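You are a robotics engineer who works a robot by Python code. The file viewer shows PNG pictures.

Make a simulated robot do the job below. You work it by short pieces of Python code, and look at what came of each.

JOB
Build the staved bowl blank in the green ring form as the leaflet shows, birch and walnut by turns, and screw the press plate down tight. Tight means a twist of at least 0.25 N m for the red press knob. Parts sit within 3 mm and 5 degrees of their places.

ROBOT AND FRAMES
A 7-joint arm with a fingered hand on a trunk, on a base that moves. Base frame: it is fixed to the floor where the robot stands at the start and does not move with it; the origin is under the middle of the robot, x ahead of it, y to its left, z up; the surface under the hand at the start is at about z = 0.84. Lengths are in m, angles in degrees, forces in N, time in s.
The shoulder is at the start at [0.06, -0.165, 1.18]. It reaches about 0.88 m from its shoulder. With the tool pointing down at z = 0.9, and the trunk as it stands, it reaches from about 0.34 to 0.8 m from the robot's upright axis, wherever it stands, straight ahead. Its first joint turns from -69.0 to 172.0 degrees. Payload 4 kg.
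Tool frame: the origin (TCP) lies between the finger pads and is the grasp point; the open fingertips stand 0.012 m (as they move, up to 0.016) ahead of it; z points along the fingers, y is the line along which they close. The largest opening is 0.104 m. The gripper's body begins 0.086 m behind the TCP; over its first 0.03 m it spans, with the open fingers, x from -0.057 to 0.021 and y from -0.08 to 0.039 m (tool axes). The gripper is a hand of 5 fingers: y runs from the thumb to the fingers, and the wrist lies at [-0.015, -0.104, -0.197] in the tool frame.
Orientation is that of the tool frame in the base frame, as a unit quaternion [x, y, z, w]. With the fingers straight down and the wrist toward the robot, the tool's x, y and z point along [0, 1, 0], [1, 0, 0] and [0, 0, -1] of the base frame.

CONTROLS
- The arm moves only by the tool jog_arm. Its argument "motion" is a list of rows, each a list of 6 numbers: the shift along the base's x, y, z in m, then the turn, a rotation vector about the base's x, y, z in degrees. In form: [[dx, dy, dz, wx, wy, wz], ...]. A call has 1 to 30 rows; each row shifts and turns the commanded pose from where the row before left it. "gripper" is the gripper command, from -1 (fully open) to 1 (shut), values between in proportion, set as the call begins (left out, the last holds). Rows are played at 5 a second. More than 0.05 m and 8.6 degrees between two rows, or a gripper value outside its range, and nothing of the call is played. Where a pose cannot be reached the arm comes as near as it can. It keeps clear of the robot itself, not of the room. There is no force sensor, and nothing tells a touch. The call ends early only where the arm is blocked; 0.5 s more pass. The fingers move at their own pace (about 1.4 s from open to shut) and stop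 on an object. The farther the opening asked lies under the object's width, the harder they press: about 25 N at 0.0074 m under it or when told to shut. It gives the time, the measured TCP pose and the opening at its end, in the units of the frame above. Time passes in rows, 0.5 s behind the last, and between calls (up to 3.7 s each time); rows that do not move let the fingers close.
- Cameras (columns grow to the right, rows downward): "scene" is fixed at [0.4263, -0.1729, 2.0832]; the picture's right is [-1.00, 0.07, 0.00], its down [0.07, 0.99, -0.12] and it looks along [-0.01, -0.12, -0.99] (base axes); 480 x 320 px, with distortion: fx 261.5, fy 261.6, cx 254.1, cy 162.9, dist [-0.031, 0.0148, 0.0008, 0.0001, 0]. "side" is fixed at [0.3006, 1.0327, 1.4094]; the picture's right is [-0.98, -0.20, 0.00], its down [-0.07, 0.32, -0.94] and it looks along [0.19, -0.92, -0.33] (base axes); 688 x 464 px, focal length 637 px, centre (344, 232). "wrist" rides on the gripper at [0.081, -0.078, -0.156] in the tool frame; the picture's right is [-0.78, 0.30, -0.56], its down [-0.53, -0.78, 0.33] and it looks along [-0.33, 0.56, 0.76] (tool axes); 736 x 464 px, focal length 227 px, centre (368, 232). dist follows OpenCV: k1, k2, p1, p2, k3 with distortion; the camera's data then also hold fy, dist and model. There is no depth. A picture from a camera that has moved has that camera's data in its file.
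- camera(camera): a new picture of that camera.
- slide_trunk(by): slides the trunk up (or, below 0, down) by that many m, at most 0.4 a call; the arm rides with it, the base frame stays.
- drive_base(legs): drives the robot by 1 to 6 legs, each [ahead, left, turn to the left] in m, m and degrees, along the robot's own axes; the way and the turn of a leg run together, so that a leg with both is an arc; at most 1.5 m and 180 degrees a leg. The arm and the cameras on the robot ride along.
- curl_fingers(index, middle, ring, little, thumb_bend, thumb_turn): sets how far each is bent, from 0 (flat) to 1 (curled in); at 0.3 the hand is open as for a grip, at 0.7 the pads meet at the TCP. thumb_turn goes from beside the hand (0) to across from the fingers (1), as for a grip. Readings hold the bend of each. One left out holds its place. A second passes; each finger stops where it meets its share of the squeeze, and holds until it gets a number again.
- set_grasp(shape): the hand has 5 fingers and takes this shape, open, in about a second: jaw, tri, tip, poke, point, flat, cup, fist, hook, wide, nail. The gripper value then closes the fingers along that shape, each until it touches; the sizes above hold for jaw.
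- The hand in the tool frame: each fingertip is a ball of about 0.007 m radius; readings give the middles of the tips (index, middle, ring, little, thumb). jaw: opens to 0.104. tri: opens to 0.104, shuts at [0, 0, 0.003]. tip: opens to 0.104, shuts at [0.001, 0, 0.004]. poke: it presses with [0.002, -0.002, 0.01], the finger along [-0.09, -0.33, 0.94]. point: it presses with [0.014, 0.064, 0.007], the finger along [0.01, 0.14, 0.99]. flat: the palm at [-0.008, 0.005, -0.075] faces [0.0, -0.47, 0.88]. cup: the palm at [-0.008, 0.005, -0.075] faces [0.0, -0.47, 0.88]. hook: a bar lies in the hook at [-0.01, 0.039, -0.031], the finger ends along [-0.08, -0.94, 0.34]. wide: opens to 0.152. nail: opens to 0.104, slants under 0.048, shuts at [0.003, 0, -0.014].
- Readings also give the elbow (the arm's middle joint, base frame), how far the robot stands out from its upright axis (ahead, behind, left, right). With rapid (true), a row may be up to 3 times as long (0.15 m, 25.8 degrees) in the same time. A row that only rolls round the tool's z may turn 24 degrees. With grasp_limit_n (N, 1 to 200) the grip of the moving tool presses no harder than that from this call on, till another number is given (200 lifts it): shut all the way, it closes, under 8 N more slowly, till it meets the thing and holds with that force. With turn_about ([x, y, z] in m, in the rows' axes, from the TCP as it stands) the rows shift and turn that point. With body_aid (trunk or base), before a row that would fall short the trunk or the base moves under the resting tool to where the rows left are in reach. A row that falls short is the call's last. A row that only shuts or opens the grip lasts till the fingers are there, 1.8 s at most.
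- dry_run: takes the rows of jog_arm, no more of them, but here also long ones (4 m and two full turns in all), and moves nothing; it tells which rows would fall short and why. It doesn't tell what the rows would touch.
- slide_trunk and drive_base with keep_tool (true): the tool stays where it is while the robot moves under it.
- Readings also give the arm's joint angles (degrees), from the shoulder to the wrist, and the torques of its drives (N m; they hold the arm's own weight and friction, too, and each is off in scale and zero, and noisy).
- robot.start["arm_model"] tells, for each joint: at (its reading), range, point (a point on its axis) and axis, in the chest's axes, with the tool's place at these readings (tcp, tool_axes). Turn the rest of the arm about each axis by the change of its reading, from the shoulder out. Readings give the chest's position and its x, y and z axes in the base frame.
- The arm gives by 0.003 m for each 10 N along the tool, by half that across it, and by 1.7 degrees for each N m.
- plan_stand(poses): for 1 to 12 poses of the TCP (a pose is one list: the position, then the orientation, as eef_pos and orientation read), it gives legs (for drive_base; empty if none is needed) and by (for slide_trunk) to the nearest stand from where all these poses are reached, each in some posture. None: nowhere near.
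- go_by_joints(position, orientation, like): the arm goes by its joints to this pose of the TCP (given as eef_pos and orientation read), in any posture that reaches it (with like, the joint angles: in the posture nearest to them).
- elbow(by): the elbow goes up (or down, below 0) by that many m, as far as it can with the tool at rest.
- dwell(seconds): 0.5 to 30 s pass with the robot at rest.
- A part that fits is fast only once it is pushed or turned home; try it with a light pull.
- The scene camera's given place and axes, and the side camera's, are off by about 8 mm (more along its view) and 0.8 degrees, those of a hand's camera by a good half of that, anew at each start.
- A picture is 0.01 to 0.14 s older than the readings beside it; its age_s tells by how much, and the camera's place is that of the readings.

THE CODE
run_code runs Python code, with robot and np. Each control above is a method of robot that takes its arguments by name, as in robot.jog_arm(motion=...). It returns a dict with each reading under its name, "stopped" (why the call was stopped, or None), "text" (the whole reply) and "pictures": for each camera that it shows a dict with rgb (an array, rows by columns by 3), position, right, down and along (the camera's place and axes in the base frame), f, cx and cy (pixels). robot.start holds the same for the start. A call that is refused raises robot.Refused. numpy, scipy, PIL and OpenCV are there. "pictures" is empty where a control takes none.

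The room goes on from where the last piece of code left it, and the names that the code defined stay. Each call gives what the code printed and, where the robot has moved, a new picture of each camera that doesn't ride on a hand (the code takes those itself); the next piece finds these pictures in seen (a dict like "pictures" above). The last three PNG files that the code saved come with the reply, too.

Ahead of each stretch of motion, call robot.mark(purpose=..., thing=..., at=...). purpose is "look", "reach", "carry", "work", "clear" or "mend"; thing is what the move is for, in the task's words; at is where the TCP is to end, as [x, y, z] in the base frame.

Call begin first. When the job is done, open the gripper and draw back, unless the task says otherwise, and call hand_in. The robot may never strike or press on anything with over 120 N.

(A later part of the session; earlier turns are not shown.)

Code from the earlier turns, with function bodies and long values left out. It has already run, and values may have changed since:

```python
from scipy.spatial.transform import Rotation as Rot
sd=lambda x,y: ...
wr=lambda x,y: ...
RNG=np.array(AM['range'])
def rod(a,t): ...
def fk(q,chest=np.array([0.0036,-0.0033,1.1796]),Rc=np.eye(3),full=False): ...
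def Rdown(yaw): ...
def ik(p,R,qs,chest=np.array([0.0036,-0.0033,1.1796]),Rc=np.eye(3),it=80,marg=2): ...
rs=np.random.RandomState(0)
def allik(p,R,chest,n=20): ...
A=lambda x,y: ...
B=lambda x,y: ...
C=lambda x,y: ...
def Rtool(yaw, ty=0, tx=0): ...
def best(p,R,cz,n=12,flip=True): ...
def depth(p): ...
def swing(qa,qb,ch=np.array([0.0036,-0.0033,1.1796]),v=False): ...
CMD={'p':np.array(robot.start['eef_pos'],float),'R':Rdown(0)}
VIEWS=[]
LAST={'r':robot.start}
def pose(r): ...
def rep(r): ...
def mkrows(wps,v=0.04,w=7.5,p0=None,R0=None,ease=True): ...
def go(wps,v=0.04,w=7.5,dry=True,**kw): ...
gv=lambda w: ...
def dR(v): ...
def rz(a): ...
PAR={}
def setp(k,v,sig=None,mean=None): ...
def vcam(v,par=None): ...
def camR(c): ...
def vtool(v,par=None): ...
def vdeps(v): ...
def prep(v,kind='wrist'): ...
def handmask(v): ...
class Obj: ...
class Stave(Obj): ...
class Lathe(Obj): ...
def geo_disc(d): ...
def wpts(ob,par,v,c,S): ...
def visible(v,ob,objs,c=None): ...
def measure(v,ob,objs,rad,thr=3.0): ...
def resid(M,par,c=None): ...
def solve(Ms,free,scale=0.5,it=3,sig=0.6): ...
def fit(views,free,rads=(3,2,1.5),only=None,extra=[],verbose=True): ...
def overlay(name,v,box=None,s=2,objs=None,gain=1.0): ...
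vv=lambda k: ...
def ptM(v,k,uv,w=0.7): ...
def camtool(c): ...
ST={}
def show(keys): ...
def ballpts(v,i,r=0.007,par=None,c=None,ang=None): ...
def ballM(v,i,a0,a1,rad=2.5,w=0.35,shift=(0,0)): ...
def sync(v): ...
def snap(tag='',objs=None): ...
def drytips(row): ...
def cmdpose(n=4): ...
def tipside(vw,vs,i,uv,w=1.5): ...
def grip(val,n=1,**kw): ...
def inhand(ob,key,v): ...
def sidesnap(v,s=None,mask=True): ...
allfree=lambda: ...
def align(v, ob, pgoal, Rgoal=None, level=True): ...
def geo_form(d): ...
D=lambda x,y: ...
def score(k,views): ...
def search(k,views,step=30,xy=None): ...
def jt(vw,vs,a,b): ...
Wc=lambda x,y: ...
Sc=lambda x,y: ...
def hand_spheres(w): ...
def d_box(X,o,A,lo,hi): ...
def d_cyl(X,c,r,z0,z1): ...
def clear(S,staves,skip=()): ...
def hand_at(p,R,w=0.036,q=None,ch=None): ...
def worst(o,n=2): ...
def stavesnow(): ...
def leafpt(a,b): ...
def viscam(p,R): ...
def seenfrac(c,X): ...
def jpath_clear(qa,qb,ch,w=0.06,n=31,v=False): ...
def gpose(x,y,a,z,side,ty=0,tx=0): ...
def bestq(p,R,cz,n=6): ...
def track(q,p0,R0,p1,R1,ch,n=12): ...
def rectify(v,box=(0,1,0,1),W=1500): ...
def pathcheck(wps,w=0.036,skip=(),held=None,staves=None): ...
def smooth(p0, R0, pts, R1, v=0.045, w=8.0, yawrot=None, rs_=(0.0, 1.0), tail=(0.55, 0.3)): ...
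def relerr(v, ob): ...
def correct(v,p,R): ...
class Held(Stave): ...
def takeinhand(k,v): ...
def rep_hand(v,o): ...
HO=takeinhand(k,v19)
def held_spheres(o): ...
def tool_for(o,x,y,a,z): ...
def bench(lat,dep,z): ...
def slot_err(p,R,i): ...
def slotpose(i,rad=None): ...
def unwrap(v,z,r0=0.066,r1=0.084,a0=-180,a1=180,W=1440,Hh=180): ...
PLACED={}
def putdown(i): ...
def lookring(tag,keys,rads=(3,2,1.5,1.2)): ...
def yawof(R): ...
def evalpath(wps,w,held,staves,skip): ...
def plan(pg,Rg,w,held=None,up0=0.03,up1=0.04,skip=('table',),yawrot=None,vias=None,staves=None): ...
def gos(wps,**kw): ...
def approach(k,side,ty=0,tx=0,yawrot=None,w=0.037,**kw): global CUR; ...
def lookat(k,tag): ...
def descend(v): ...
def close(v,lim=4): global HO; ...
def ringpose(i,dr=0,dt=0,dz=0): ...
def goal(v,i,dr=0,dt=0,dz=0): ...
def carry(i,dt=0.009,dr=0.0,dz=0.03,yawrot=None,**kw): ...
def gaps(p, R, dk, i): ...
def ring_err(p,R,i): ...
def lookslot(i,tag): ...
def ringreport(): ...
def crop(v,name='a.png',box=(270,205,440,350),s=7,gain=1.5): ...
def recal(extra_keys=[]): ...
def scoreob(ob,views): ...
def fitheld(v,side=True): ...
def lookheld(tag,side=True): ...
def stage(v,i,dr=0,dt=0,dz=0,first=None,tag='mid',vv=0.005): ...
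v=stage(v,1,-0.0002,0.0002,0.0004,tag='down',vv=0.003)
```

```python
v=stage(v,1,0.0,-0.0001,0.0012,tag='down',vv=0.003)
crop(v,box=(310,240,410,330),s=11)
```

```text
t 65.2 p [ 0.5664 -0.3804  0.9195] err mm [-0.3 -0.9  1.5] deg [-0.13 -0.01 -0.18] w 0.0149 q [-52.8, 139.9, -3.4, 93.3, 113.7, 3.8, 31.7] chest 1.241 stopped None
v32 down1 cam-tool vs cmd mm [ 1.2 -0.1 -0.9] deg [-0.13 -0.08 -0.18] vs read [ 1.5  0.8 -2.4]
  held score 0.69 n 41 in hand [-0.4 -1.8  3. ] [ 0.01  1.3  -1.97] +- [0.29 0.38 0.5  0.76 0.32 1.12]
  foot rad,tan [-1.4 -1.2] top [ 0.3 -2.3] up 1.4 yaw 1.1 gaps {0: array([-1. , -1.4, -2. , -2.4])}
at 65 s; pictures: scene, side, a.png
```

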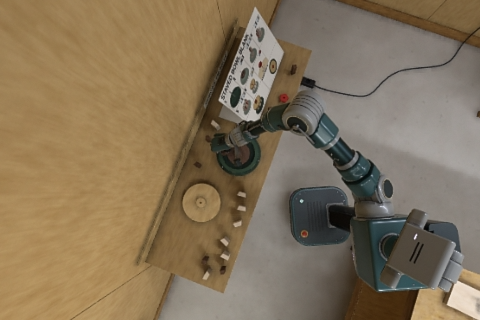

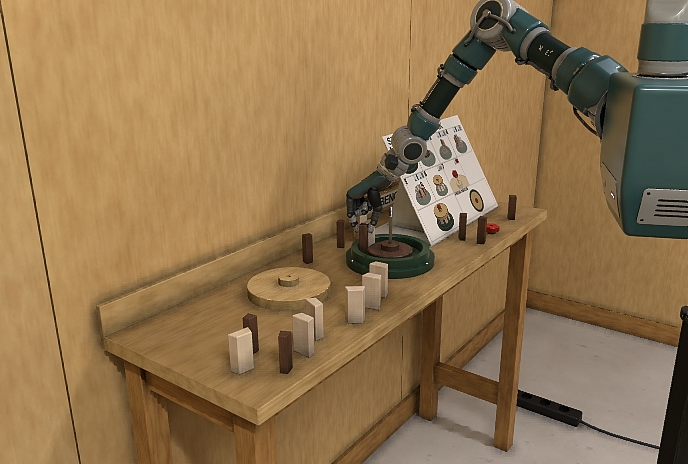

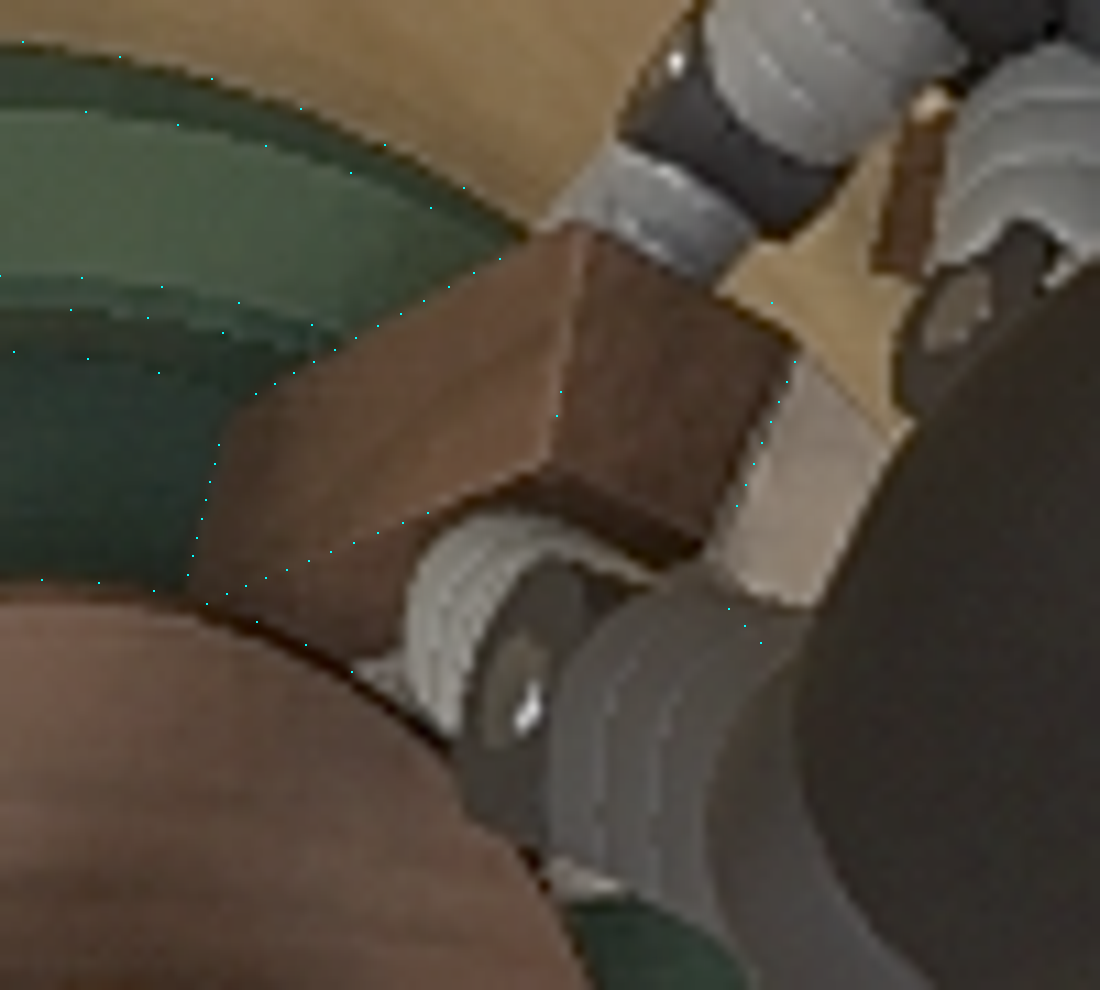

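```python
def release(i,w=0.032):
    robot.mark(purpose='clear',thing=('birch' if i%2==0 else 'walnut')+' stave',at=(CMD['p']+[0,0,0.05]).tolist())
    p,R=HO.frame(PAR,VIEWS[-1]);r=grip(gv(w),1);o=putdown(i);setp(o.key,[p[0],p[1],PAR[o.key][2]],[0.002,0.002,0.06])
    keys=[o.key]
    for j in ((i-1)%16,(i+1)%16):
        if j in PLACED: k=PLACED[j].key;setp(k,PAR[k],[0.001,0.001,0.02]);keys.append(k)
    return lookring('open%d'%i,keys)
v=release(1);ringreport();crop(v)
```

```text
t 66.7 p [ 0.5666 -0.3802  0.9197] err mm [-0.1 -0.7  1.7] deg [-0.05 -0.1  -0.11] w 0.0321 q [-52.8, 139.9, -3.4, 93.3, 113.8, 3.8, 31.7] chest 1.241 stopped None
[0.0001, 0.0241, 0.0045] [-0.0004, -0.0243, 0.0039]
v33 open1 cam-tool vs cmd mm [ 1.3  0.1 -0.8] deg [-0.13 -0.1  -0.18] vs read [ 1.4  0.8 -2.5]
 slot 0 foot(rad,tan,up) [-1. -1.  0.] yaw -0.1 +- [0.41 0.23 0.99] n 12 med 0.2
 slot 1 foot(rad,tan,up) [-1.4 -1.1  0. ] yaw -1.9 +- [0.16 0.13 0.79] n 64 med 0.1
  slot 0 [-1. -1.] yaw 0.8 gap to prev None
  slot 1 [-1.4 -1.1] yaw -0.9 gap to prev [ 0.5 -0.6]
at 67 s; pictures: scene, side, a.png
```

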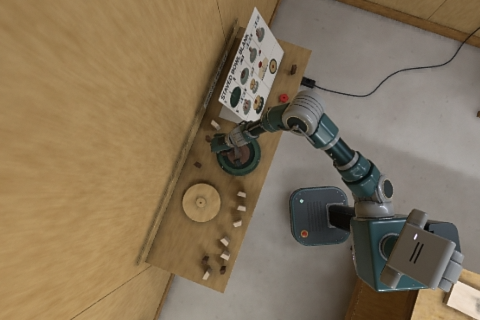

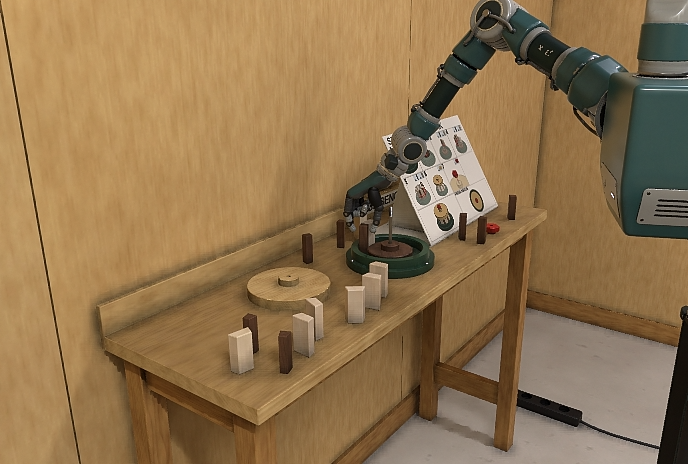

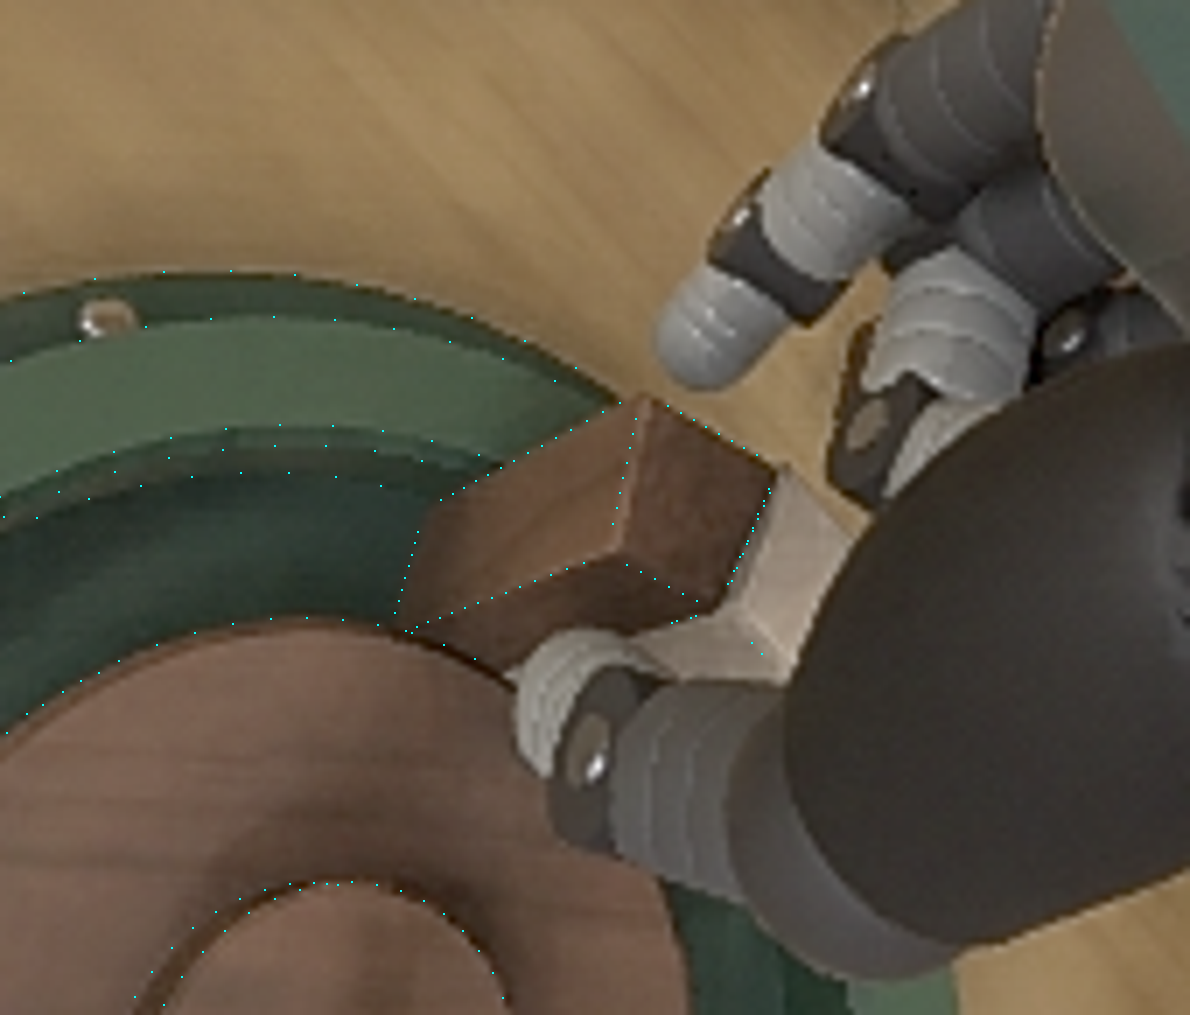

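```python
robot.mark(purpose='clear',thing='walnut stave',at=(CMD['p']+[0,0,0.085]).tolist())
r=go([(CMD['p']+[0,0,0.015],None,0.015),(CMD['p']+[0,0,0.085],None,0.035)]);print(r['elbow'])
for j in (0,1): setp('s%d'%j,PAR['s%d'%j],[0.002,0.002,0.05])
v=lookring('up1',['s0','s1']);ringreport();crop(v,box=(260,250,400,360),s=8)
qa=np.array(r['joint angles']);ch=np.array(r['chest position'])
p,R=gpose(*stavesnow()['B3'],'I',0,0)
for dz in (0.06,0.10):
  for seed in ([50,20,-60,90,70,-55,10],[20,30,-30,90,50,-60,0],[0,50,0,90,60,-50,0],[-20,70,30,90,70,-40,0],[70,20,-90,90,80,-45,10]):
    q,ok=ik(p+[0,0,dz],R,seed,ch)
    print(dz,ok,np.round(q),np.round(swing(qa,q,ch),2),worst(jpath_clear(qa,q,ch,0.035)),np.round(fk(q,ch,full=True)[2][3],2))
```

```text
t 67.8 p [ 0.5663 -0.3784  1.0012] err mm [-0.4  1.1 -1.8] deg [-0.05 -0.1  -0.11] w 0.0321 q [-38.3, 132.1, 1.1, 97.2, 110.6, -12.8, 28.2] chest 1.2416 stopped None
[0.2165, -0.4181, 1.4106]
v34 up1 cam-tool vs cmd mm [ 0.5  1.4 -1.3] deg [-0.26 -0.06 -0.22] vs read [0.9 0.3 0.5]
 slot 0 foot(rad,tan,up) [-0.1 -1.9  0. ] yaw -1.1 +- [0.34 0.32 0.96] n 26 med 0.05
 slot 1 foot(rad,tan,up) [-1.1 -1.2  0. ] yaw -1.5 +- [0.21 0.21 1.01] n 68 med 0.12
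  slot 0 [-0.1 -1.9] yaw 0.7 gap to prev None
  slot 1 [-1.1 -1.3] yaw -0.4 gap to prev [1.3 0.7]
0.06 True [ 60.  30. -64.  96.  55. -66.  17.] [ 0.16  0.86  0.23 20.15] [('form', -32), ('rod', -19)] [ 0.33 -0.32  1.1 ]
0.06 True [ 45.  19. -40.  96.  42. -80.   4.] [ 0.18  0.84  0.23 15.62] [('form', -47), ('rod', -19)] [ 0.3  -0.26  1.02]
0.06 True [ 45.  19. -40.  96.  43. -80.   4.] [ 0.18  0.84  0.23 15.69] [('form', -47), ('rod', -20)] [ 0.3  -0.26  1.02]
0.06 True [ 49.  23. -47.  96.  47. -76.   8.] [ 0.17  0.85  0.23 16.95] [('form', -42), ('rod', -20)] [ 0.31 -0.28  1.04]
0.06 True [ 80.  34. -91.  96.  65. -50.  28.] [ 0.16  0.87  0.23 26.32] [('form', -22), ('rod', -20)] [ 0.35 -0.34  1.19]
0.1 True [ 64.  30. -63.  97.  58. -70.  18.] [ 0.14  0.88  0.23 21.39] [('rod', -21), ('leaflet', -12)] [ 0.34 -0.32  1.12]
0.1 True [ 49.  18. -39.  97.  44. -85.   5.] [ 0.16  0.86  0.23 16.61] [('form', -26), ('rod', -18)] [ 0.32 -0.26  1.04]
0.1 True [ 49.  19. -39.  97.  45. -85.   6.] [ 0.16  0.86  0.23 16.79] [('form', -25), ('rod', -18)] [ 0.32 -0.26  1.04]
0.1 True [ 53.  23. -46.  97.  49. -81.  10.] [ 0.15  0.87  0.23 18.02] [('form', -21), ('rod', -20)] [ 0.32 -0.28  1.06]
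0.1 True [ 84.  34. -89.  97.  69. -54.  27.] [ 0.15  0.89  0.23 27.51] [('rod', -21), ('leaflet', -13)] [ 0.35 -0.34  1.21]
at 68 s; pictures: scene, side, a.png
```

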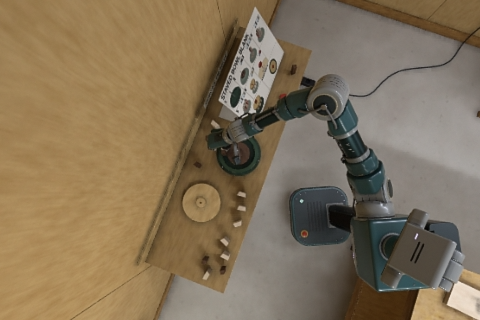

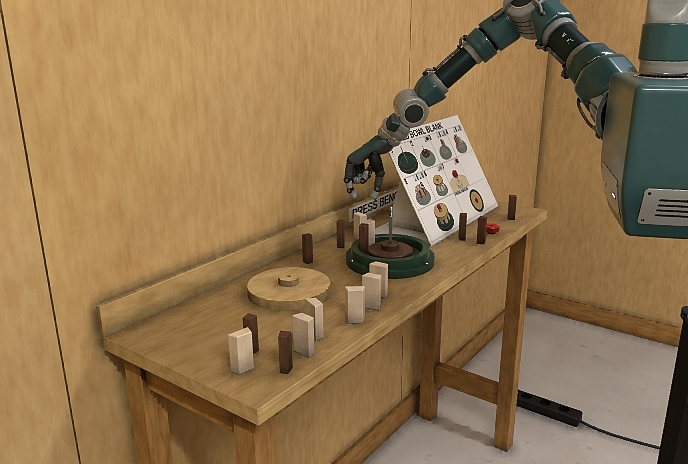

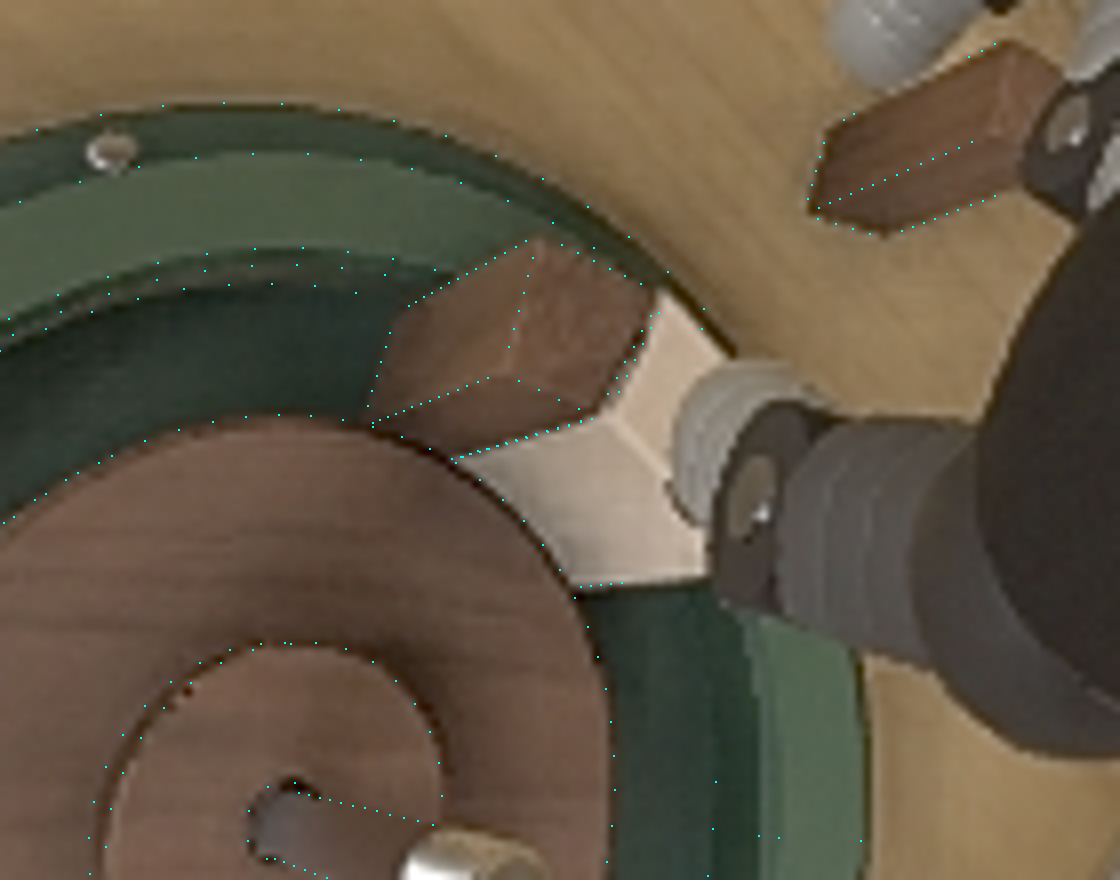

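```python
p,R=gpose(*stavesnow()['B3'],'I',0,0)
robot.mark(purpose='reach',thing='birch stave',at=p.tolist())
r=robot.elbow(by=-0.15);rep(r);print(r['elbow'])
v=approach('B3','I',0,up0=0.0)
if v: overlay('a.png',v,None,2,gain=1.3)
```

```text
t 69.6 p [ 0.5663 -0.3784  1.0009] err mm [-0.4  1.1 -2.1] deg [-0.05 -0.1  -0.11] w 0.0322 q [-61.5, 106.6, 48.9, 97.3, 80.5, -42.4, 34.1] chest 1.2371 stopped None
[0.1631, -0.4862, 1.2805]
 path len 0.42 rows 11 top 1.001 margin 16 mm (rod) ik False q~[-64. 145.  41. 109.  56. -15.  60.] jm 2
DRY: would fall short: row 8, 9, 10, 11 (row 8: joint 1, 2 at its end (1 is at the shoulder); short by 0.012 m and 1.0 degrees; another posture of the arm reaches the last pose; with body_aid the robot looks for a place from which the rows are in reach)
fingertips at the last pose, as now bent (base frame): [[0.6, 0.031, 0.935], [0.584, 0.007, 0.987], [0.593, -0.008, 0.994], [0.6, -0.017, 1.001], [0.564, -0.001, 0.936]]
at 70 s; pictures: scene, side
```

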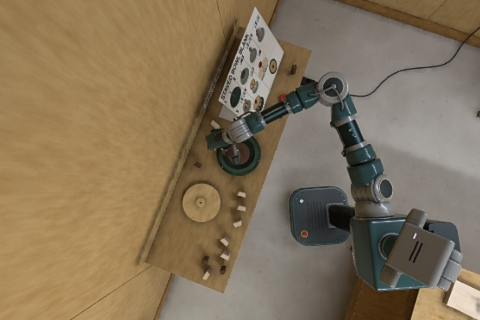

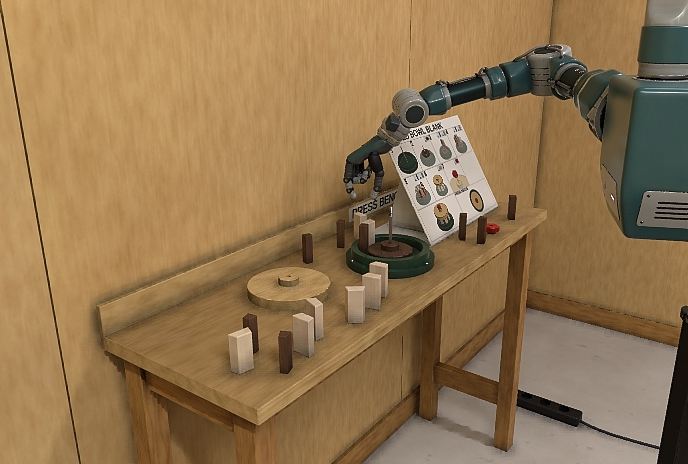

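```python
qa=np.array(LAST['r']['joint angles']);ch=np.array(LAST['r']['chest position']);out=[]
for pp,yaw in [([0.566,-0.378,1.02],0),([0.56,-0.33,1.04],8),([0.56,-0.28,1.05],15),([0.56,-0.2,1.05],22),([0.57,-0.1,1.05],30),([0.578,0.018,1.0],41)]:
  L=[]
  for j1 in range(0,140,15):
    q,ok=ik(np.array(pp),Rtool(yaw),[j1,70,-j1-10,95,75,-50,30],ch)
    if ok and q[1]<95 and q[5]<0:
        m=jpath_clear(qa,q,ch,0.035,n=21);L.append((min(m.values()),np.round(q),np.round(swing(qa,q,ch),2),worst(m)))
  L.sort(key=lambda a:-a[0]);print(pp)
  for a in L[:3]: print('   ',a[1:])
```

```text
[0.566, -0.378, 1.02]
    (array([ 56.,  74., -52.,  99.,  68., -61.,  24.]), array([0.13, 1.  , 0.24, 4.3 ]), [('leaflet', -8), ('rod', 35)])
    (array([ 45.,  71., -39.,  99.,  65., -66.,  22.]), array([0.13, 1.  , 0.24, 4.3 ]), [('leaflet', -8), ('rod', 36)])
    (array([ 68.,  76., -67.,  99.,  70., -58.,  26.]), array([0.13, 1.  , 0.24, 4.3 ]), [('leaflet', -9), ('rod', 32)])
[0.56, -0.33, 1.04]
    (array([ 58.,  72., -52., 103.,  70., -65.,  21.]), array([0.12, 1.01, 0.24, 4.41]), [('leaflet', 9), ('rod', 31)])
    (array([ 70.,  74., -66., 103.,  73., -61.,  22.]), array([0.11, 1.01, 0.24, 5.38]), [('leaflet', 8), ('rod', 27)])
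    (array([ 48.,  69., -38., 103.,  67., -69.,  19.]), array([0.12, 1.01, 0.24, 4.3 ]), [('leaflet', 7), ('rod', 32)])
[0.56, -0.28, 1.05]
    (array([ 72.,  70., -66., 106.,  74., -63.,  21.]), array([0.11, 1.01, 0.23, 7.28]), [('leaflet', 18), ('rod', 23)])
    (array([ 84.,  72., -81., 106.,  76., -59.,  22.]), array([0.11, 1.  , 0.23, 8.73]), [('leaflet', 17), ('rod', 18)])
    (array([ 60.,  68., -52., 106.,  71., -67.,  19.]), array([0.11, 1.01, 0.23, 6.22]), [('leaflet', 17), ('rod', 25)])
[0.56, -0.2, 1.05]
    (array([ 50.,  52., -35., 109.,  62., -81.,  17.]), array([0.12, 0.98, 0.23, 8.62]), [('leaflet', 10), ('rod', 11)])
    (array([ 55.,  56., -42., 109.,  64., -77.,  19.]), array([0.11, 0.99, 0.23, 8.94]), [('rod', 10), ('leaflet', 14)])
    (array([ 73.,  63., -67., 109.,  71., -65.,  24.]), array([ 0.1 ,  0.99,  0.23, 10.84]), [('rod', 9), ('leaflet', 22)])
[0.57, -0.1, 1.05]
    (array([ 75.,  49., -69., 107.,  67., -68.,  27.]), array([ 0.11,  0.96,  0.23, 16.76]), [('rod', 5), ('leaflet', 10)])
    (array([ 96.,  51., -96., 107.,  75., -55.,  32.]), array([ 0.1 ,  0.96,  0.23, 21.83]), [('rod', 4), ('leaflet', 17)])
    (array([ 85.,  51., -82., 107.,  71., -62.,  29.]), array([ 0.1 ,  0.96,  0.23, 18.96]), [('rod', 3), ('leaflet', 14)])
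[0.578, 0.018, 1.0]
    (array([ 91.,  34., -98.,  98.,  71., -49.,  31.]), array([ 0.12,  0.9 ,  0.23, 28.93]), [('rod', -9), ('leaflet', -7)])
    (array([ 82.,  34., -86.,  98.,  67., -57.,  28.]), array([ 0.13,  0.9 ,  0.23, 25.47]), [('leaflet', -10), ('rod', -7)])
    (array([  99.,   32., -110.,   98.,   75.,  -42.,   35.]), array([ 0.11,  0.9 ,  0.23, 32.92]), [('rod', -10), ('W5', -9)])
at 70 s; pictures: none, as the robot has not moved
```

```python
res=[]
for pa in [[0.53,-0.36,1.06],[0.50,-0.35,1.06],[0.50,-0.37,1.05],[0.47,-0.35,1.05],[0.52,-0.31,1.06],[0.49,-0.31,1.06]]:
  for ya in (6,15):
    Q=track(qa,CMD['p'],CMD['R'],np.array(pa),Rtool(ya),ch,6)
    if Q is None: continue
    q1=Q[-1]
    for pp,yaw in [([0.52,-0.25,1.05],20),([0.53,-0.18,1.05],25),([0.55,-0.1,1.05],32)]:
      for j1 in (55,80):
        q,ok=ik(np.array(pp),Rtool(yaw),[j1,65,-j1,105,70,-60,20],ch)
        if ok and q[1]<95 and q[5]<0:
            m=jpath_clear(q1,q,ch,0.035,n=15);res.append((min(m.values()),pa,ya,np.round(q1),pp,yaw,np.round(q),np.round(swing(q1,q,ch),2),worst(m)))
res.sort(key=lambda a:-a[0])
for a in res[:14]: print(a[1:])
```

```text
([0.49, -0.31, 1.06], 15, array([-52.,  96.,  52., 117.,  82., -54.,  21.]), [0.52, -0.25, 1.05], 20, array([ 80.,  75., -77., 115.,  76., -59.,  23.]), array([0.04, 1.03, 0.14, 6.12]), [('rod', 66), ('W5', 121)])
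([0.49, -0.31, 1.06], 6, array([-51.,  97.,  52., 119.,  74., -57.,  35.]), [0.52, -0.25, 1.05], 20, array([ 80.,  75., -77., 115.,  76., -59.,  23.]), array([0.04, 1.04, 0.14, 6.05]), [('rod', 64), ('W5', 120)])
([0.49, -0.31, 1.06], 15, array([-52.,  96.,  52., 117.,  82., -54.,  21.]), [0.52, -0.25, 1.05], 20, array([ 59.,  72., -52., 115.,  72., -66.,  21.]), array([0.05, 1.04, 0.14, 4.35]), [('rod', 63), ('W5', 119)])
([0.49, -0.31, 1.06], 15, array([-52.,  96.,  52., 117.,  82., -54.,  21.]), [0.53, -0.18, 1.05], 25, array([ 81.,  65., -78., 115.,  72., -62.,  28.]), array([ 0.04,  1.02,  0.14, 10.28]), [('rod', 62), ('B6', 116)])
([0.49, -0.31, 1.06], 6, array([-51.,  97.,  52., 119.,  74., -57.,  35.]), [0.52, -0.25, 1.05], 20, array([ 59.,  72., -52., 115.,  72., -66.,  21.]), array([0.05, 1.04, 0.14, 4.26]), [('rod', 62), ('W5', 118)])
([0.47, -0.35, 1.05], 15, array([-51.,  89.,  53., 116.,  83., -56.,  12.]), [0.52, -0.25, 1.05], 20, array([ 80.,  75., -77., 115.,  76., -59.,  23.]), array([0.02, 1.03, 0.14, 6.73]), [('rod', 60), ('W5', 118)])
([0.49, -0.31, 1.06], 6, array([-51.,  97.,  52., 119.,  74., -57.,  35.]), [0.53, -0.18, 1.05], 25, array([ 81.,  65., -78., 115.,  72., -62.,  28.]), array([ 0.04,  1.02,  0.14, 10.22]), [('rod', 59), ('W5', 115)])
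([0.47, -0.35, 1.05], 6, array([-51.,  89.,  53., 119.,  75., -58.,  26.]), [0.52, -0.25, 1.05], 20, array([ 80.,  75., -77., 115.,  76., -59.,  23.]), array([0.02, 1.03, 0.14, 6.72]), [('rod', 58), ('W5', 117)])
([0.52, -0.31, 1.06], 15, array([-54., 102.,  52., 111.,  84., -50.,  20.]), [0.52, -0.25, 1.05], 20, array([ 80.,  75., -77., 115.,  76., -59.,  23.]), array([0.07, 1.03, 0.17, 5.86]), [('rod', 58), ('W5', 112)])
([0.52, -0.31, 1.06], 6, array([-53., 103.,  52., 113.,  76., -53.,  35.]), [0.52, -0.25, 1.05], 20, array([ 80.,  75., -77., 115.,  76., -59.,  23.]), array([0.07, 1.03, 0.17, 5.81]), [('rod', 57), ('W5', 111)])
([0.5, -0.35, 1.06], 15, array([-52.,  95.,  53., 110.,  87., -53.,  11.]), [0.52, -0.25, 1.05], 20, array([ 80.,  75., -77., 115.,  76., -59.,  23.]), array([0.03, 1.03, 0.16, 6.27]), [('rod', 57), ('W5', 112)])
([0.52, -0.31, 1.06], 15, array([-54., 102.,  52., 111.,  84., -50.,  20.]), [0.52, -0.25, 1.05], 20, array([ 59.,  72., -52., 115.,  72., -66.,  21.]), array([0.07, 1.04, 0.17, 4.03]), [('rod', 57), ('W5', 112)])
([0.5, -0.35, 1.06], 6, array([-51.,  95.,  52., 113.,  78., -56.,  26.]), [0.52, -0.25, 1.05], 20, array([ 80.,  75., -77., 115.,  76., -59.,  23.]), array([0.03, 1.03, 0.16, 6.26]), [('rod', 56), ('W5', 111)])
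([0.52, -0.31, 1.06], 6, array([-53., 103.,  52., 113.,  76., -53.,  35.]), [0.52, -0.25, 1.05], 20, array([ 59.,  72., -52., 115.,  72., -66.,  21.]), array([0.08, 1.04, 0.17, 3.94]), [('rod', 56), ('W5', 112)])
at 70 s; pictures: none, as the robot has not moved
```

```python
r=gos(smooth(CMD['p'],CMD['R'],[[0.55,-0.365,1.055],[0.49,-0.31,1.06]],Rtool(15)),gripper=gv(0.037))
q1=np.array(r['joint angles']);ch=np.array(r['chest position']);pp=np.array([0.53,-0.18,1.05]);Rp=Rtool(25)
q,ok=ik(pp,Rp,[72,64,-67,115,70,-64,26],ch);m=jpath_clear(q1,q,ch,0.037);print(ok,np.round(q),np.round(swing(q1,q,ch),2),worst(m))
if ok and min(m.values())>0.04:
    r=robot.go_by_joints(position=pp.tolist(),orientation=Rot.from_matrix(Rp).as_quat().tolist(),like=q.tolist());CMD['p']=pp;CMD['R']=Rp;rep(r)
    v=snap('way');v=approach('B3','I',0,up0=-0.03)
    if v: overlay('a.png',v,None,2,gain=1.3)
```

```text
t 71.2 p [ 0.489  -0.31    1.0586] err mm [-1.   0.  -1.4] deg [ 0.09 -0.07 -0.21] w 0.039 q [-43.1, 97.3, 43.0, 117.5, 81.0, -52.3, 22.4] chest 1.2404 stopped None
True [ 72.  64. -67. 115.  70. -65.  26.] [0.04 1.03 0.14 8.63] [('rod', 64), ('B6', 118)]
t 75.5 p [ 0.5304 -0.179   1.0505] err mm [0.4 1.  0.5] deg [-0.04  0.16  0.16] w 0.039 q [-50.0, 123.4, 41.2, 115.8, 81.0, -36.7, 36.6] chest 1.2427 stopped None
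v35 way cam-tool vs cmd mm [ 0.5  0.7 -0.4] deg [-0.15  0.15  0.19] vs read [ 0.1 -0.3 -0.9]
 path len 0.26 rows 8 top 1.030 margin 26 mm (B3) ik False q~[-64. 145.  41. 109.  54. -14.  63.] jm 2
DRY: would fall short: row 5, 6, 7, 8 (row 5: joint 1, 2 at its end (1 is at the shoulder); short by 0.01 m and 1.0 degrees; another posture of the arm reaches the last pose; with body_aid the robot looks for a place from which the rows are in reach)
fingertips at the last pose, as now bent (base frame): [[0.602, 0.033, 0.935], [0.584, 0.007, 0.987], [0.593, -0.008, 0.994], [0.6, -0.017, 1.001], [0.563, -0.002, 0.936]]
at 76 s; pictures: scene, side
```

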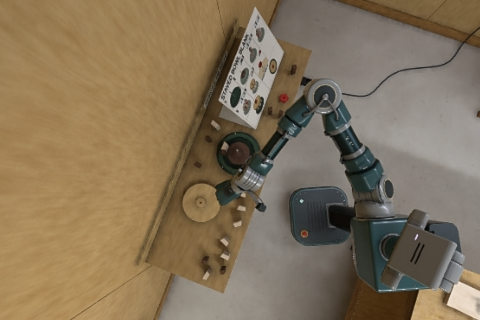

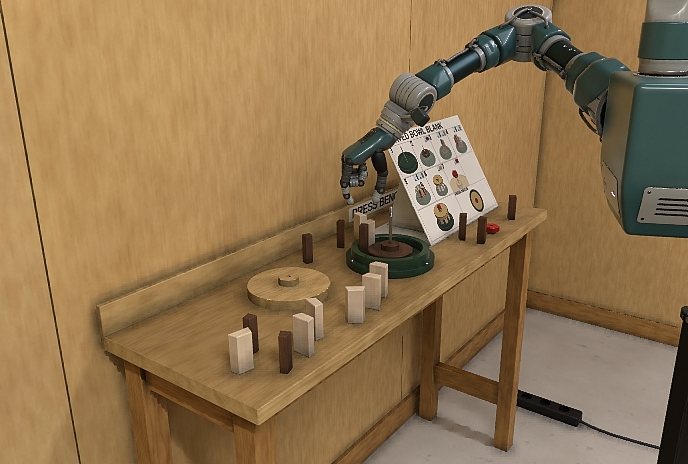

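```python
print(LAST['r']['text']);print(q, pp)
print(robot.plan_stand(poses=[list(p)+Rot.from_matrix(R).as_quat().tolist()])['text'])
```

```text
t: 75.5
eef_pos: [0.5304, -0.179, 1.0505]
orientation: [0.536, 0.844, -0.001, -0.001]
gripper_width: 0.039
shape: tip
bend: [0.55, 0.93, 0.95, 0.96, 0.55, 1.0]
fingertips: [[-0.0003, 0.0266, 0.0031], [-0.0084, -0.0051, -0.0482], [-0.0247, -0.0066, -0.0551], [-0.0364, -0.0073, -0.0621], [0.0, -0.026, 0.0035]]
joint angles: [-50.0, 123.4, 41.2, 115.8, 81.0, -36.7, 36.6]
joint torques: [13.22, 5.63, 5.92, -3.15, -0.29, 0.54, -0.14]
elbow: [0.223, -0.4413, 1.3593]
trunk travel left (down, up): [-0.735, 0.175]
robot x, y, heading: [0.0015, 0.002, -0.3]
stands out: [0.58, 0.24, 0.24, 0.526]
chest position: [0.0044, -0.0039, 1.2427]
chest axes: [[1.0, 0.0, -0.0022], [0.0, 1.0, 0.0031], [0.0022, -0.0031, 1.0]]
[ 72.0878  64.0618 -67.3416 114.9462  70.2032 -65.3018  26.2792] [ 0.53 -0.18  1.05]
legs: []
by: 0.0
at 76 s; pictures: scene, side
```

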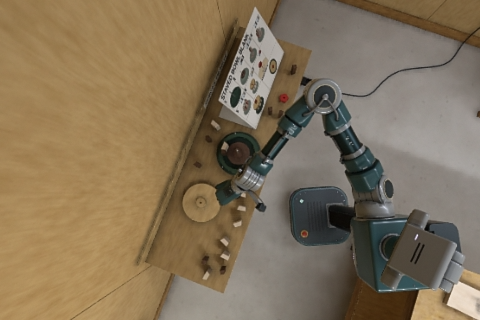

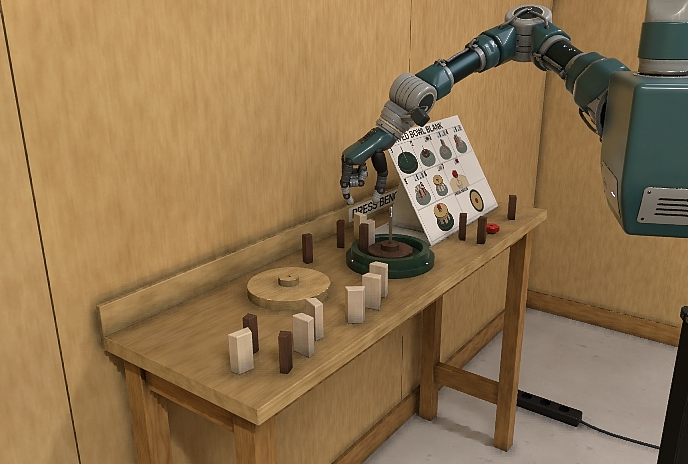

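```python
qa=np.array(LAST['r']['joint angles']);ch=np.array(LAST['r']['chest position'])
for pp,yaw in [([0.578,0.018,1.06],41),([0.56,-0.02,1.12],38)]:
    for j1 in (60,85,110):
        q,ok=ik(np.array(pp),Rtool(yaw),[j1,40,-j1,100,70,-55,25],ch);print(pp,ok,np.round(q),np.round(swing(qa,q,ch),2),worst(jpath_clear(qa,q,ch,0.037)))
def swivel(q,p,R,ch,dz,verbose=False):
    z0=fk(q,ch,full=True)[2][3][2]
    for _ in range(400):
        pp,Rt,pts,axs=fk(q,ch,full=True);J=np.r_[np.cross(axs,pp-pts).T,axs.T];n=np.linalg.svd(J)[2][-1]
        g=(np.cross(axs[:3],pts[3]-pts[:3]).T@n[:3])[2];n=n*np.sign(g*dz)
        q2,ok=ik(p,R,q+n*2,ch)
        if not ok or np.minimum(q2-RNG[:,0],RNG[:,1]-q2).min()<3: break
        q=q2
        if abs(fk(q,ch,full=True)[2][3][2]-z0)>abs(dz): break
    return q
for pa,ya in [([0.48,-0.31,1.05],20),([0.45,-0.25,1.05],25),([0.42,-0.2,1.05],30),([0.45,-0.2,1.05],40),([0.43,-0.15,1.05],40),([0.47,-0.22,1.05],50)]:
    Q=track(qa,CMD['p'],CMD['R'],np.array(pa),Rtool(ya),ch,8)
    if Q is None: print(pa,'no');continue
    q2=swivel(Q[-1],np.array(pa),Rtool(ya),ch,-0.2);Q2=track(q2,np.array(pa),Rtool(ya),p+[0,0,0.04],R,ch,15)
    print(pa,ya,np.round(Q[-1]),np.round(q2),np.round(fk(q2,ch,full=True)[2][3],2),None if Q2 is None else np.round(Q2[-1]))
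```

```text
[0.578, 0.018, 1.06] True [ 74.  31. -66.  99.  65. -72.  22.] [ 0.22  0.98  0.19 18.53] [('rod', 22), ('W5', 64)]
[0.578, 0.018, 1.06] True [ 88.  34. -85.  99.  73. -60.  27.] [ 0.2   0.99  0.18 23.6 ] [('rod', 34), ('W5', 77)]
[0.578, 0.018, 1.06] True [ 103.   33. -104.   99.   81.  -48.   31.] [ 0.19  1.    0.18 30.64] [('rod', 44), ('B6', 83)]
[0.56, -0.02, 1.12] True [ 79.  37. -62. 104.  70. -79.  25.] [ 0.2   1.03  0.18 18.04] [('rod', 58), ('W5', 105)]
[0.56, -0.02, 1.12] True [ 93.  41. -82. 104.  78. -66.  29.] [ 0.19  1.04  0.18 22.62] [('rod', 68), ('W5', 116)]
[0.56, -0.02, 1.12] True [ 110.   40. -103.  104.   87.  -53.   30.] [ 0.18  1.04  0.18 29.21] [('rod', 75), ('W5', 123)]
[0.48, -0.31, 1.05] 20 [-37.  95.  35. 117.  85. -50.  13.] [-63.  93.  62. 117.  84. -52.  13.] [ 0.1  -0.5   1.25] None
[0.45, -0.25, 1.05] 25 [-37.  97.  35. 127.  81. -49.  21.] [-63.  95.  62. 127.  80. -53.  20.] [ 0.11 -0.5   1.26] None
[0.42, -0.2, 1.05] 30 [-38. 101.  35. 135.  77. -48.  28.] [-62.  97.  61. 135.  76. -53.  26.] [ 0.12 -0.5   1.26] None
[0.45, -0.2, 1.05] 40 [-43. 106.  38. 126.  91. -41.   8.] [-63. 102.  61. 126.  88. -48.   8.] [ 0.14 -0.49  1.28] None
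[0.43, -0.15, 1.05] 40 [-44. 113.  39. 132.  81. -39.  26.] [-62. 107.  60. 132.  80. -47.  24.] [ 0.17 -0.48  1.29] None
[0.47, -0.22, 1.05] 50 [-48. 107.  43. 117. 108. -43. -18.] [-62. 104.  59. 117. 104. -48. -16.] [ 0.15 -0.49  1.28] None
at 76 s; pictures: none, as the robot has not moved
```

```python
for pp in ([0.578,0.02,1.11],[0.585,0.05,1.11],[0.59,0.08,1.11]):
    n=0
    for t in range(25):
        q,ok=ik(np.array(pp),Rtool(41),[rs.uniform(-66,-30),rs.uniform(120,147),rs.uniform(0,70),105,rs.uniform(30,120),rs.uniform(-40,20),rs.uniform(-20,80)],ch,marg=0,it=50)
        n+=bool(ok and q[1]>97)
    q,ok=ik(np.array(pp),Rtool(41),[100,36,-92,100,80,-60,28],ch);m=jpath_clear(qa,q,ch,0.037)
    print(pp,'old-branch solutions',n,ok,np.round(q),np.round(swing(qa,q,ch),3),worst(m))
    if n==0 and min(m.values())>0.05: break
else: pp=None
if pp is not None:
    Rp=Rtool(41)
    try:
        r=robot.go_by_joints(position=pp,orientation=Rot.from_matrix(Rp).as_quat().tolist(),like=[round(float(x),1) for x in q]);CMD['p']=np.array(pp);CMD['R']=Rp;rep(r)
    except robot.Refused as e: print('refused',e)
```

```text
[0.578, 0.02, 1.11] old-branch solutions 0 True [ 99.  34. -91.  98.  82. -59.  27.] [ 0.197  1.023  0.185 28.154] [('rod', 55), ('W5', 102)]
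t 81.0 p [0.5772 0.0202 1.1102] err mm [-0.8  0.2  0.2] deg [ 0.    0.   -0.18] w 0.039 q [96.3, 33.8, -87.5, 98.3, 79.7, -61.6, 27.6] chest 1.2459 stopped None
at 81 s; pictures: scene, side
```

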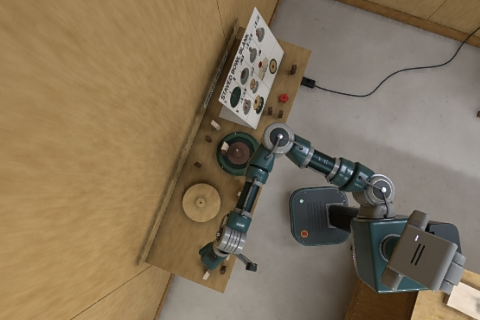

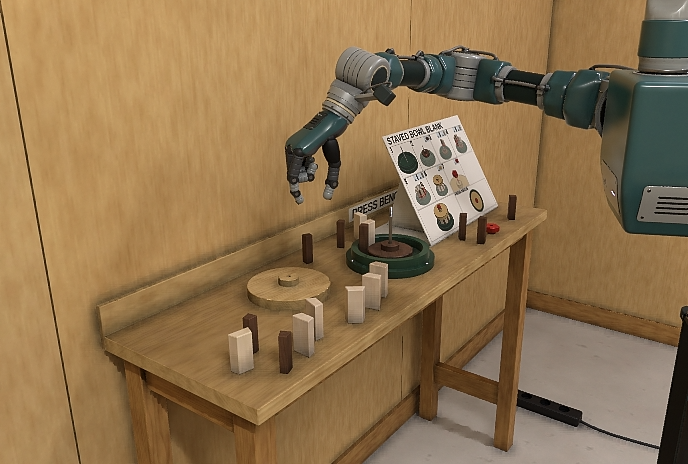

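```python
CUR=('B3','I',0,0);p,R=gpose(*stavesnow()['B3'],'I',0,0)
r=gos(smooth(CMD['p'],CMD['R'],[p+[0,0,0.04]],R))
v=lookat('B3','hover')
def grab(v,w=None):
    if v is None or v['score']<0.45: print('STOP: stave not as expected');return None
    v=descend(v)
    if v is None: return None
    e,_=relerr(v,ST[CUR[0]])
    if v['score']<0.45 or np.abs(e).max()>0.0026: print('STOP: centring');crop(v);return None
    v=close(v)
    if v['score']<0.5 or not 0.011<v['w']<0.019: print('STOP: grip');crop(v);return None
    return v
v=grab(v)
if v: crop(v,box=(290,220,430,340),s=8)
```

```text
t 83.1 p [0.5847 0.0141 0.9416] err mm [ 2.6 -1.2  2.7] deg [ 0.26  0.01 -0.08] w 0.039 q [81.3, 33.3, -95.7, 95.3, 63.8, -46.6, 30.1] chest 1.2432 stopped None
v36 hoverB3 cam-tool vs cmd mm [2.8 0.2 0.1] deg [ 0.19  0.18 -0.06] vs read [ 0.2  1.4 -2.7]
  B3 score 0.82 88 shift [-0.  -0.3  0.5]
t 84.6 p [0.58   0.0141 0.8979] err mm [-0.2 -0.1  0.3] deg [-0.08  0.2  -0.21] w 0.039 q [76.9, 32.5, -96.8, 93.1, 59.6, -43.6, 30.2] chest 1.2432 stopped None
v37 atB3 cam-tool vs cmd mm [ 1.2 -0.8 -0.7] deg [-0.3   0.24 -0.09] vs read [ 1.4 -0.7 -1. ]
  B3 score 0.73 79 shift [0.  0.1 0.3]
  centring mm [-1.4  1.5 -2.2]
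t 85.0 p [0.5835 0.0144 0.9008] err mm [1.3 0.3 0.9] deg [ 0.11 -0.12  0.03] w 0.039 q [76.9, 32.7, -96.6, 92.9, 60.1, -42.8, 29.3] chest 1.2432 stopped None
v38 atB3 cam-tool vs cmd mm [ 2.6  0.4 -0.4] deg [ 0.02 -0.08  0.06] vs read [ 1.3  0.1 -1.3]
  B3 score 0.72 80 shift [-0.  -0.1 -0.1]
  centring mm [-0.2 -0.3 -0.3]
t 86.7 p [0.5837 0.0143 0.9007] err mm [1.5 0.2 0.8] deg [ 0.01 -0.08  0.03] w 0.02 q [76.9, 32.7, -96.6, 92.9, 60.0, -42.8, 29.3] chest 1.2432 stopped None
[0.0, 0.0147, 0.0028] [0.0009, -0.0149, 0.0013]
t 87.3 p [0.5836 0.0144 0.9007] err mm [1.4 0.3 0.8] deg [ 0.01 -0.08  0.03] w 0.0163 q [76.9, 32.7, -96.6, 92.9, 60.0, -42.8, 29.3] chest 1.2432 stopped None
[0.0007, 0.0145, 0.0039] [0.0005, -0.0137, 0.0034]
v39 gripB3 cam-tool vs cmd mm [ 2.7  0.3 -0.5] deg [-0.04 -0.1   0.07] vs read [ 1.3  0.1 -1.3]
  held score 0.82 n 69 in hand [0.4 0.7 3.3] [ 0.86 -0.06 -1.63] +- [0.26 0.28 0.57 0.22 0.26 0.54]
at 87 s; pictures: scene, side, a.png
```

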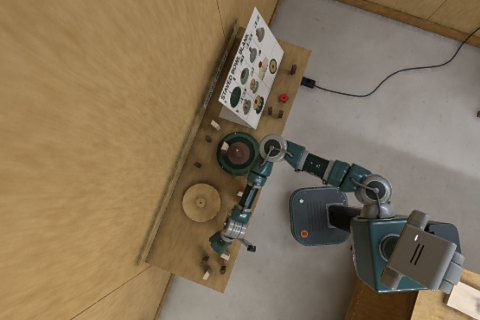

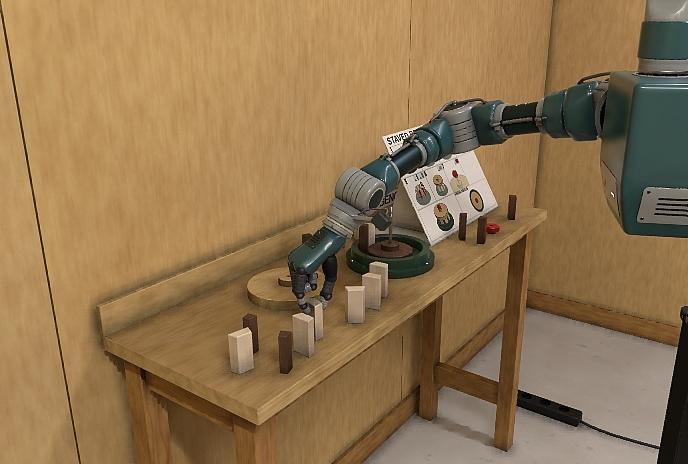

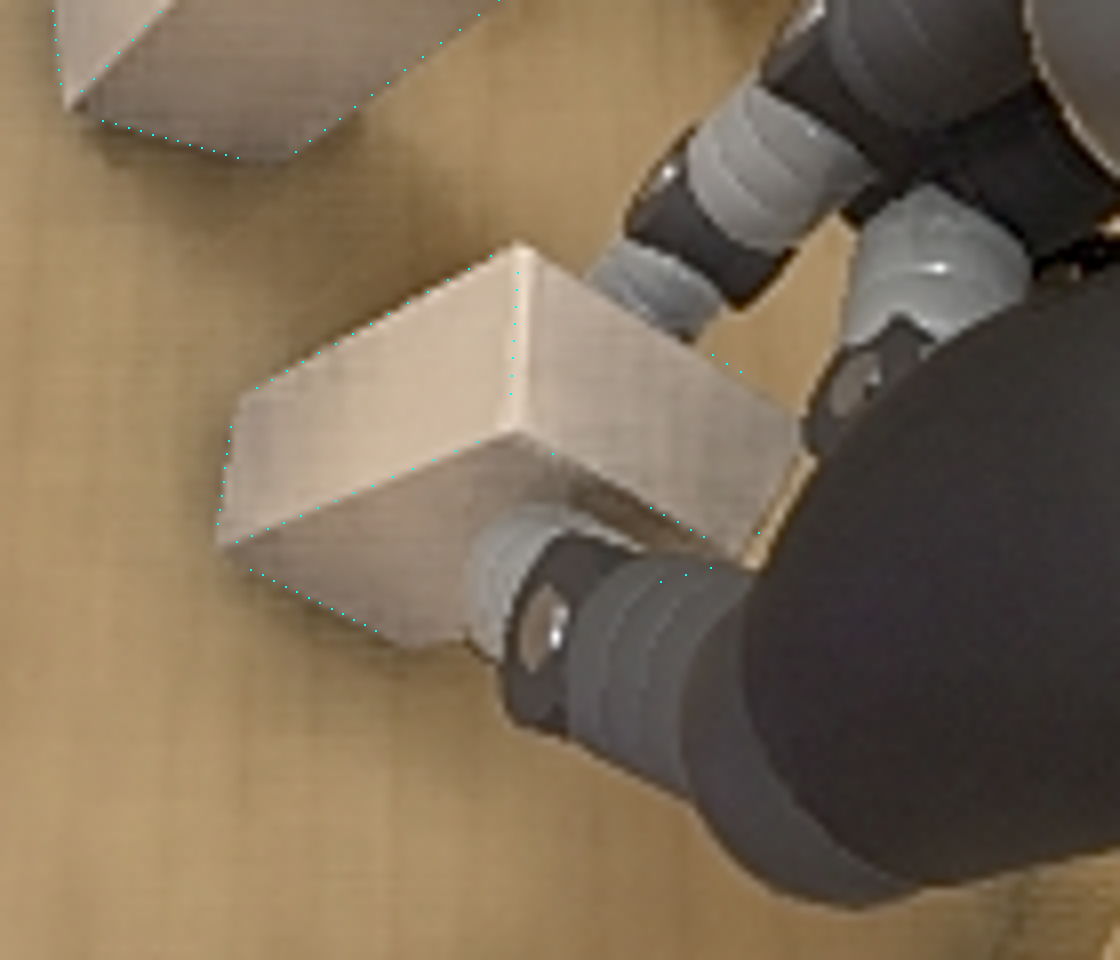

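```python
src5=r'''
def stageA(v,i,tt,sg=1,dr=0.0):
    a=goal(v,i,dr,tt+sg*0.0065,0.020);b=goal(v,i,dr,tt+sg*0.006,0.0025);c=goal(v,i,dr,tt+sg*0.003,0.002)
    r=go([(a[0],a[1],0.008),(b[0],b[1],0.006),(c[0],c[1],0.002)])
    return lookslot(i,'A') if r else None
def slide(v,i,tt,sg=1,dr=0.0,dz=0.0008,frac=1.0,tag='B'):
    f,t,up,yaw=v['err'];x,y,a,z=slotpose(i);p,R=HO.frame(PAR,v)
    tilt=t-f;Q=rz(a)
    # turn only for clear errors, about the foot
    rv=np.zeros(3)
    if abs(tilt[1])>0.0011: rv[0]=tilt[1]/PAR['H'][0]*0.8
    if abs(tilt[0])>0.0016: rv[1]=-tilt[0]/PAR['H'][0]*0.8
    yy=yaw+np.degrees(f[1]/0.064)-np.degrees(tt/0.064)
    if abs(yy)>1.5: rv[2]=-np.radians(yy)*0.85
    D=dR(Q@rv);tl=tilt[1]-rv[0]*PAR['H'][0]
    lead=f[1]+0.5*tl*(sg*tl<0)
    d=np.array([(dr-f[0])*(0.8 if abs(dr-f[0])>0.0004 else 0),(tt-lead)*frac,(dz-up) if abs(dz-up)>0.0005 else 0])
    pt,Rt=vtool(v);pn=p+Q@d+D@(pt-p)
    print('  slide',np.round(d*1000,1),np.round(np.degrees(rv),1))
    r=go([(CMD['p']+pn-pt,D@CMD['R'],0.0016)],dry=False)
    return lookslot(i,tag)
'''
open('lib5.py','w').write(src5);exec(src5)
v=carry(2)
if v and v['score']>0.5:
    v=stageA(v,2,-0.0013);crop(v)
```

```text
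path len 0.49 rows 13 top 0.991 margin 1 mm (B4) ik True q~[ 79.  75. -94.  92.  96. -38. -15.] jm 40
t 90.3 p [ 0.5553 -0.3479  0.9436] err mm [-0.2 -1.5 -2.5] deg [0.18 0.19 0.17] w 0.016 q [77.5, 75.0, -92.2, 93.2, 94.8, -38.3, -14.0] chest 1.2448 stopped None
v40 hover2 cam-tool vs cmd mm [ 2.   0.  -2.8] deg [0.23 0.02 0.16] vs read [ 2.2  1.5 -0.3]
  held score 0.83 n 74 in hand [-0.3  0.9  3.3] [ 0.83  0.76 -0.31] +- [0.19 0.19 0.38 0.19 0.24 0.48]
  foot rad,tan [0.9 8.9] top [0.9 7.7] up 26.9 yaw -1.0 gaps {1: array([ 9.9, 12.2,  8.7, 11. ])}
t 91.8 p [ 0.5592 -0.352   0.9194] err mm [ 1.9  0.3 -1.7] deg [ 0.2   0.12 -0.13] w 0.016 q [75.4, 74.3, -93.8, 93.6, 85.2, -34.3, -2.5] chest 1.2447 stopped None
v41 A2 cam-tool vs cmd mm [ 2.2  0.6 -1.6] deg [0.15 0.16 0.02] vs read [0.2 0.3 0.1]
  held score 0.81 n 61 in hand [-0.   0.6  2.7] [ 0.78  0.9  -0.26] +- [0.21 0.23 0.44 0.36 0.24 0.69]
  foot rad,tan [0.2 2.9] top [0.2 2.8] up 3.3 yaw -1.1 gaps {1: array([4.3, 4.9, 4.3, 4.8])}
at 92 s; pictures: scene, side, a.png
```

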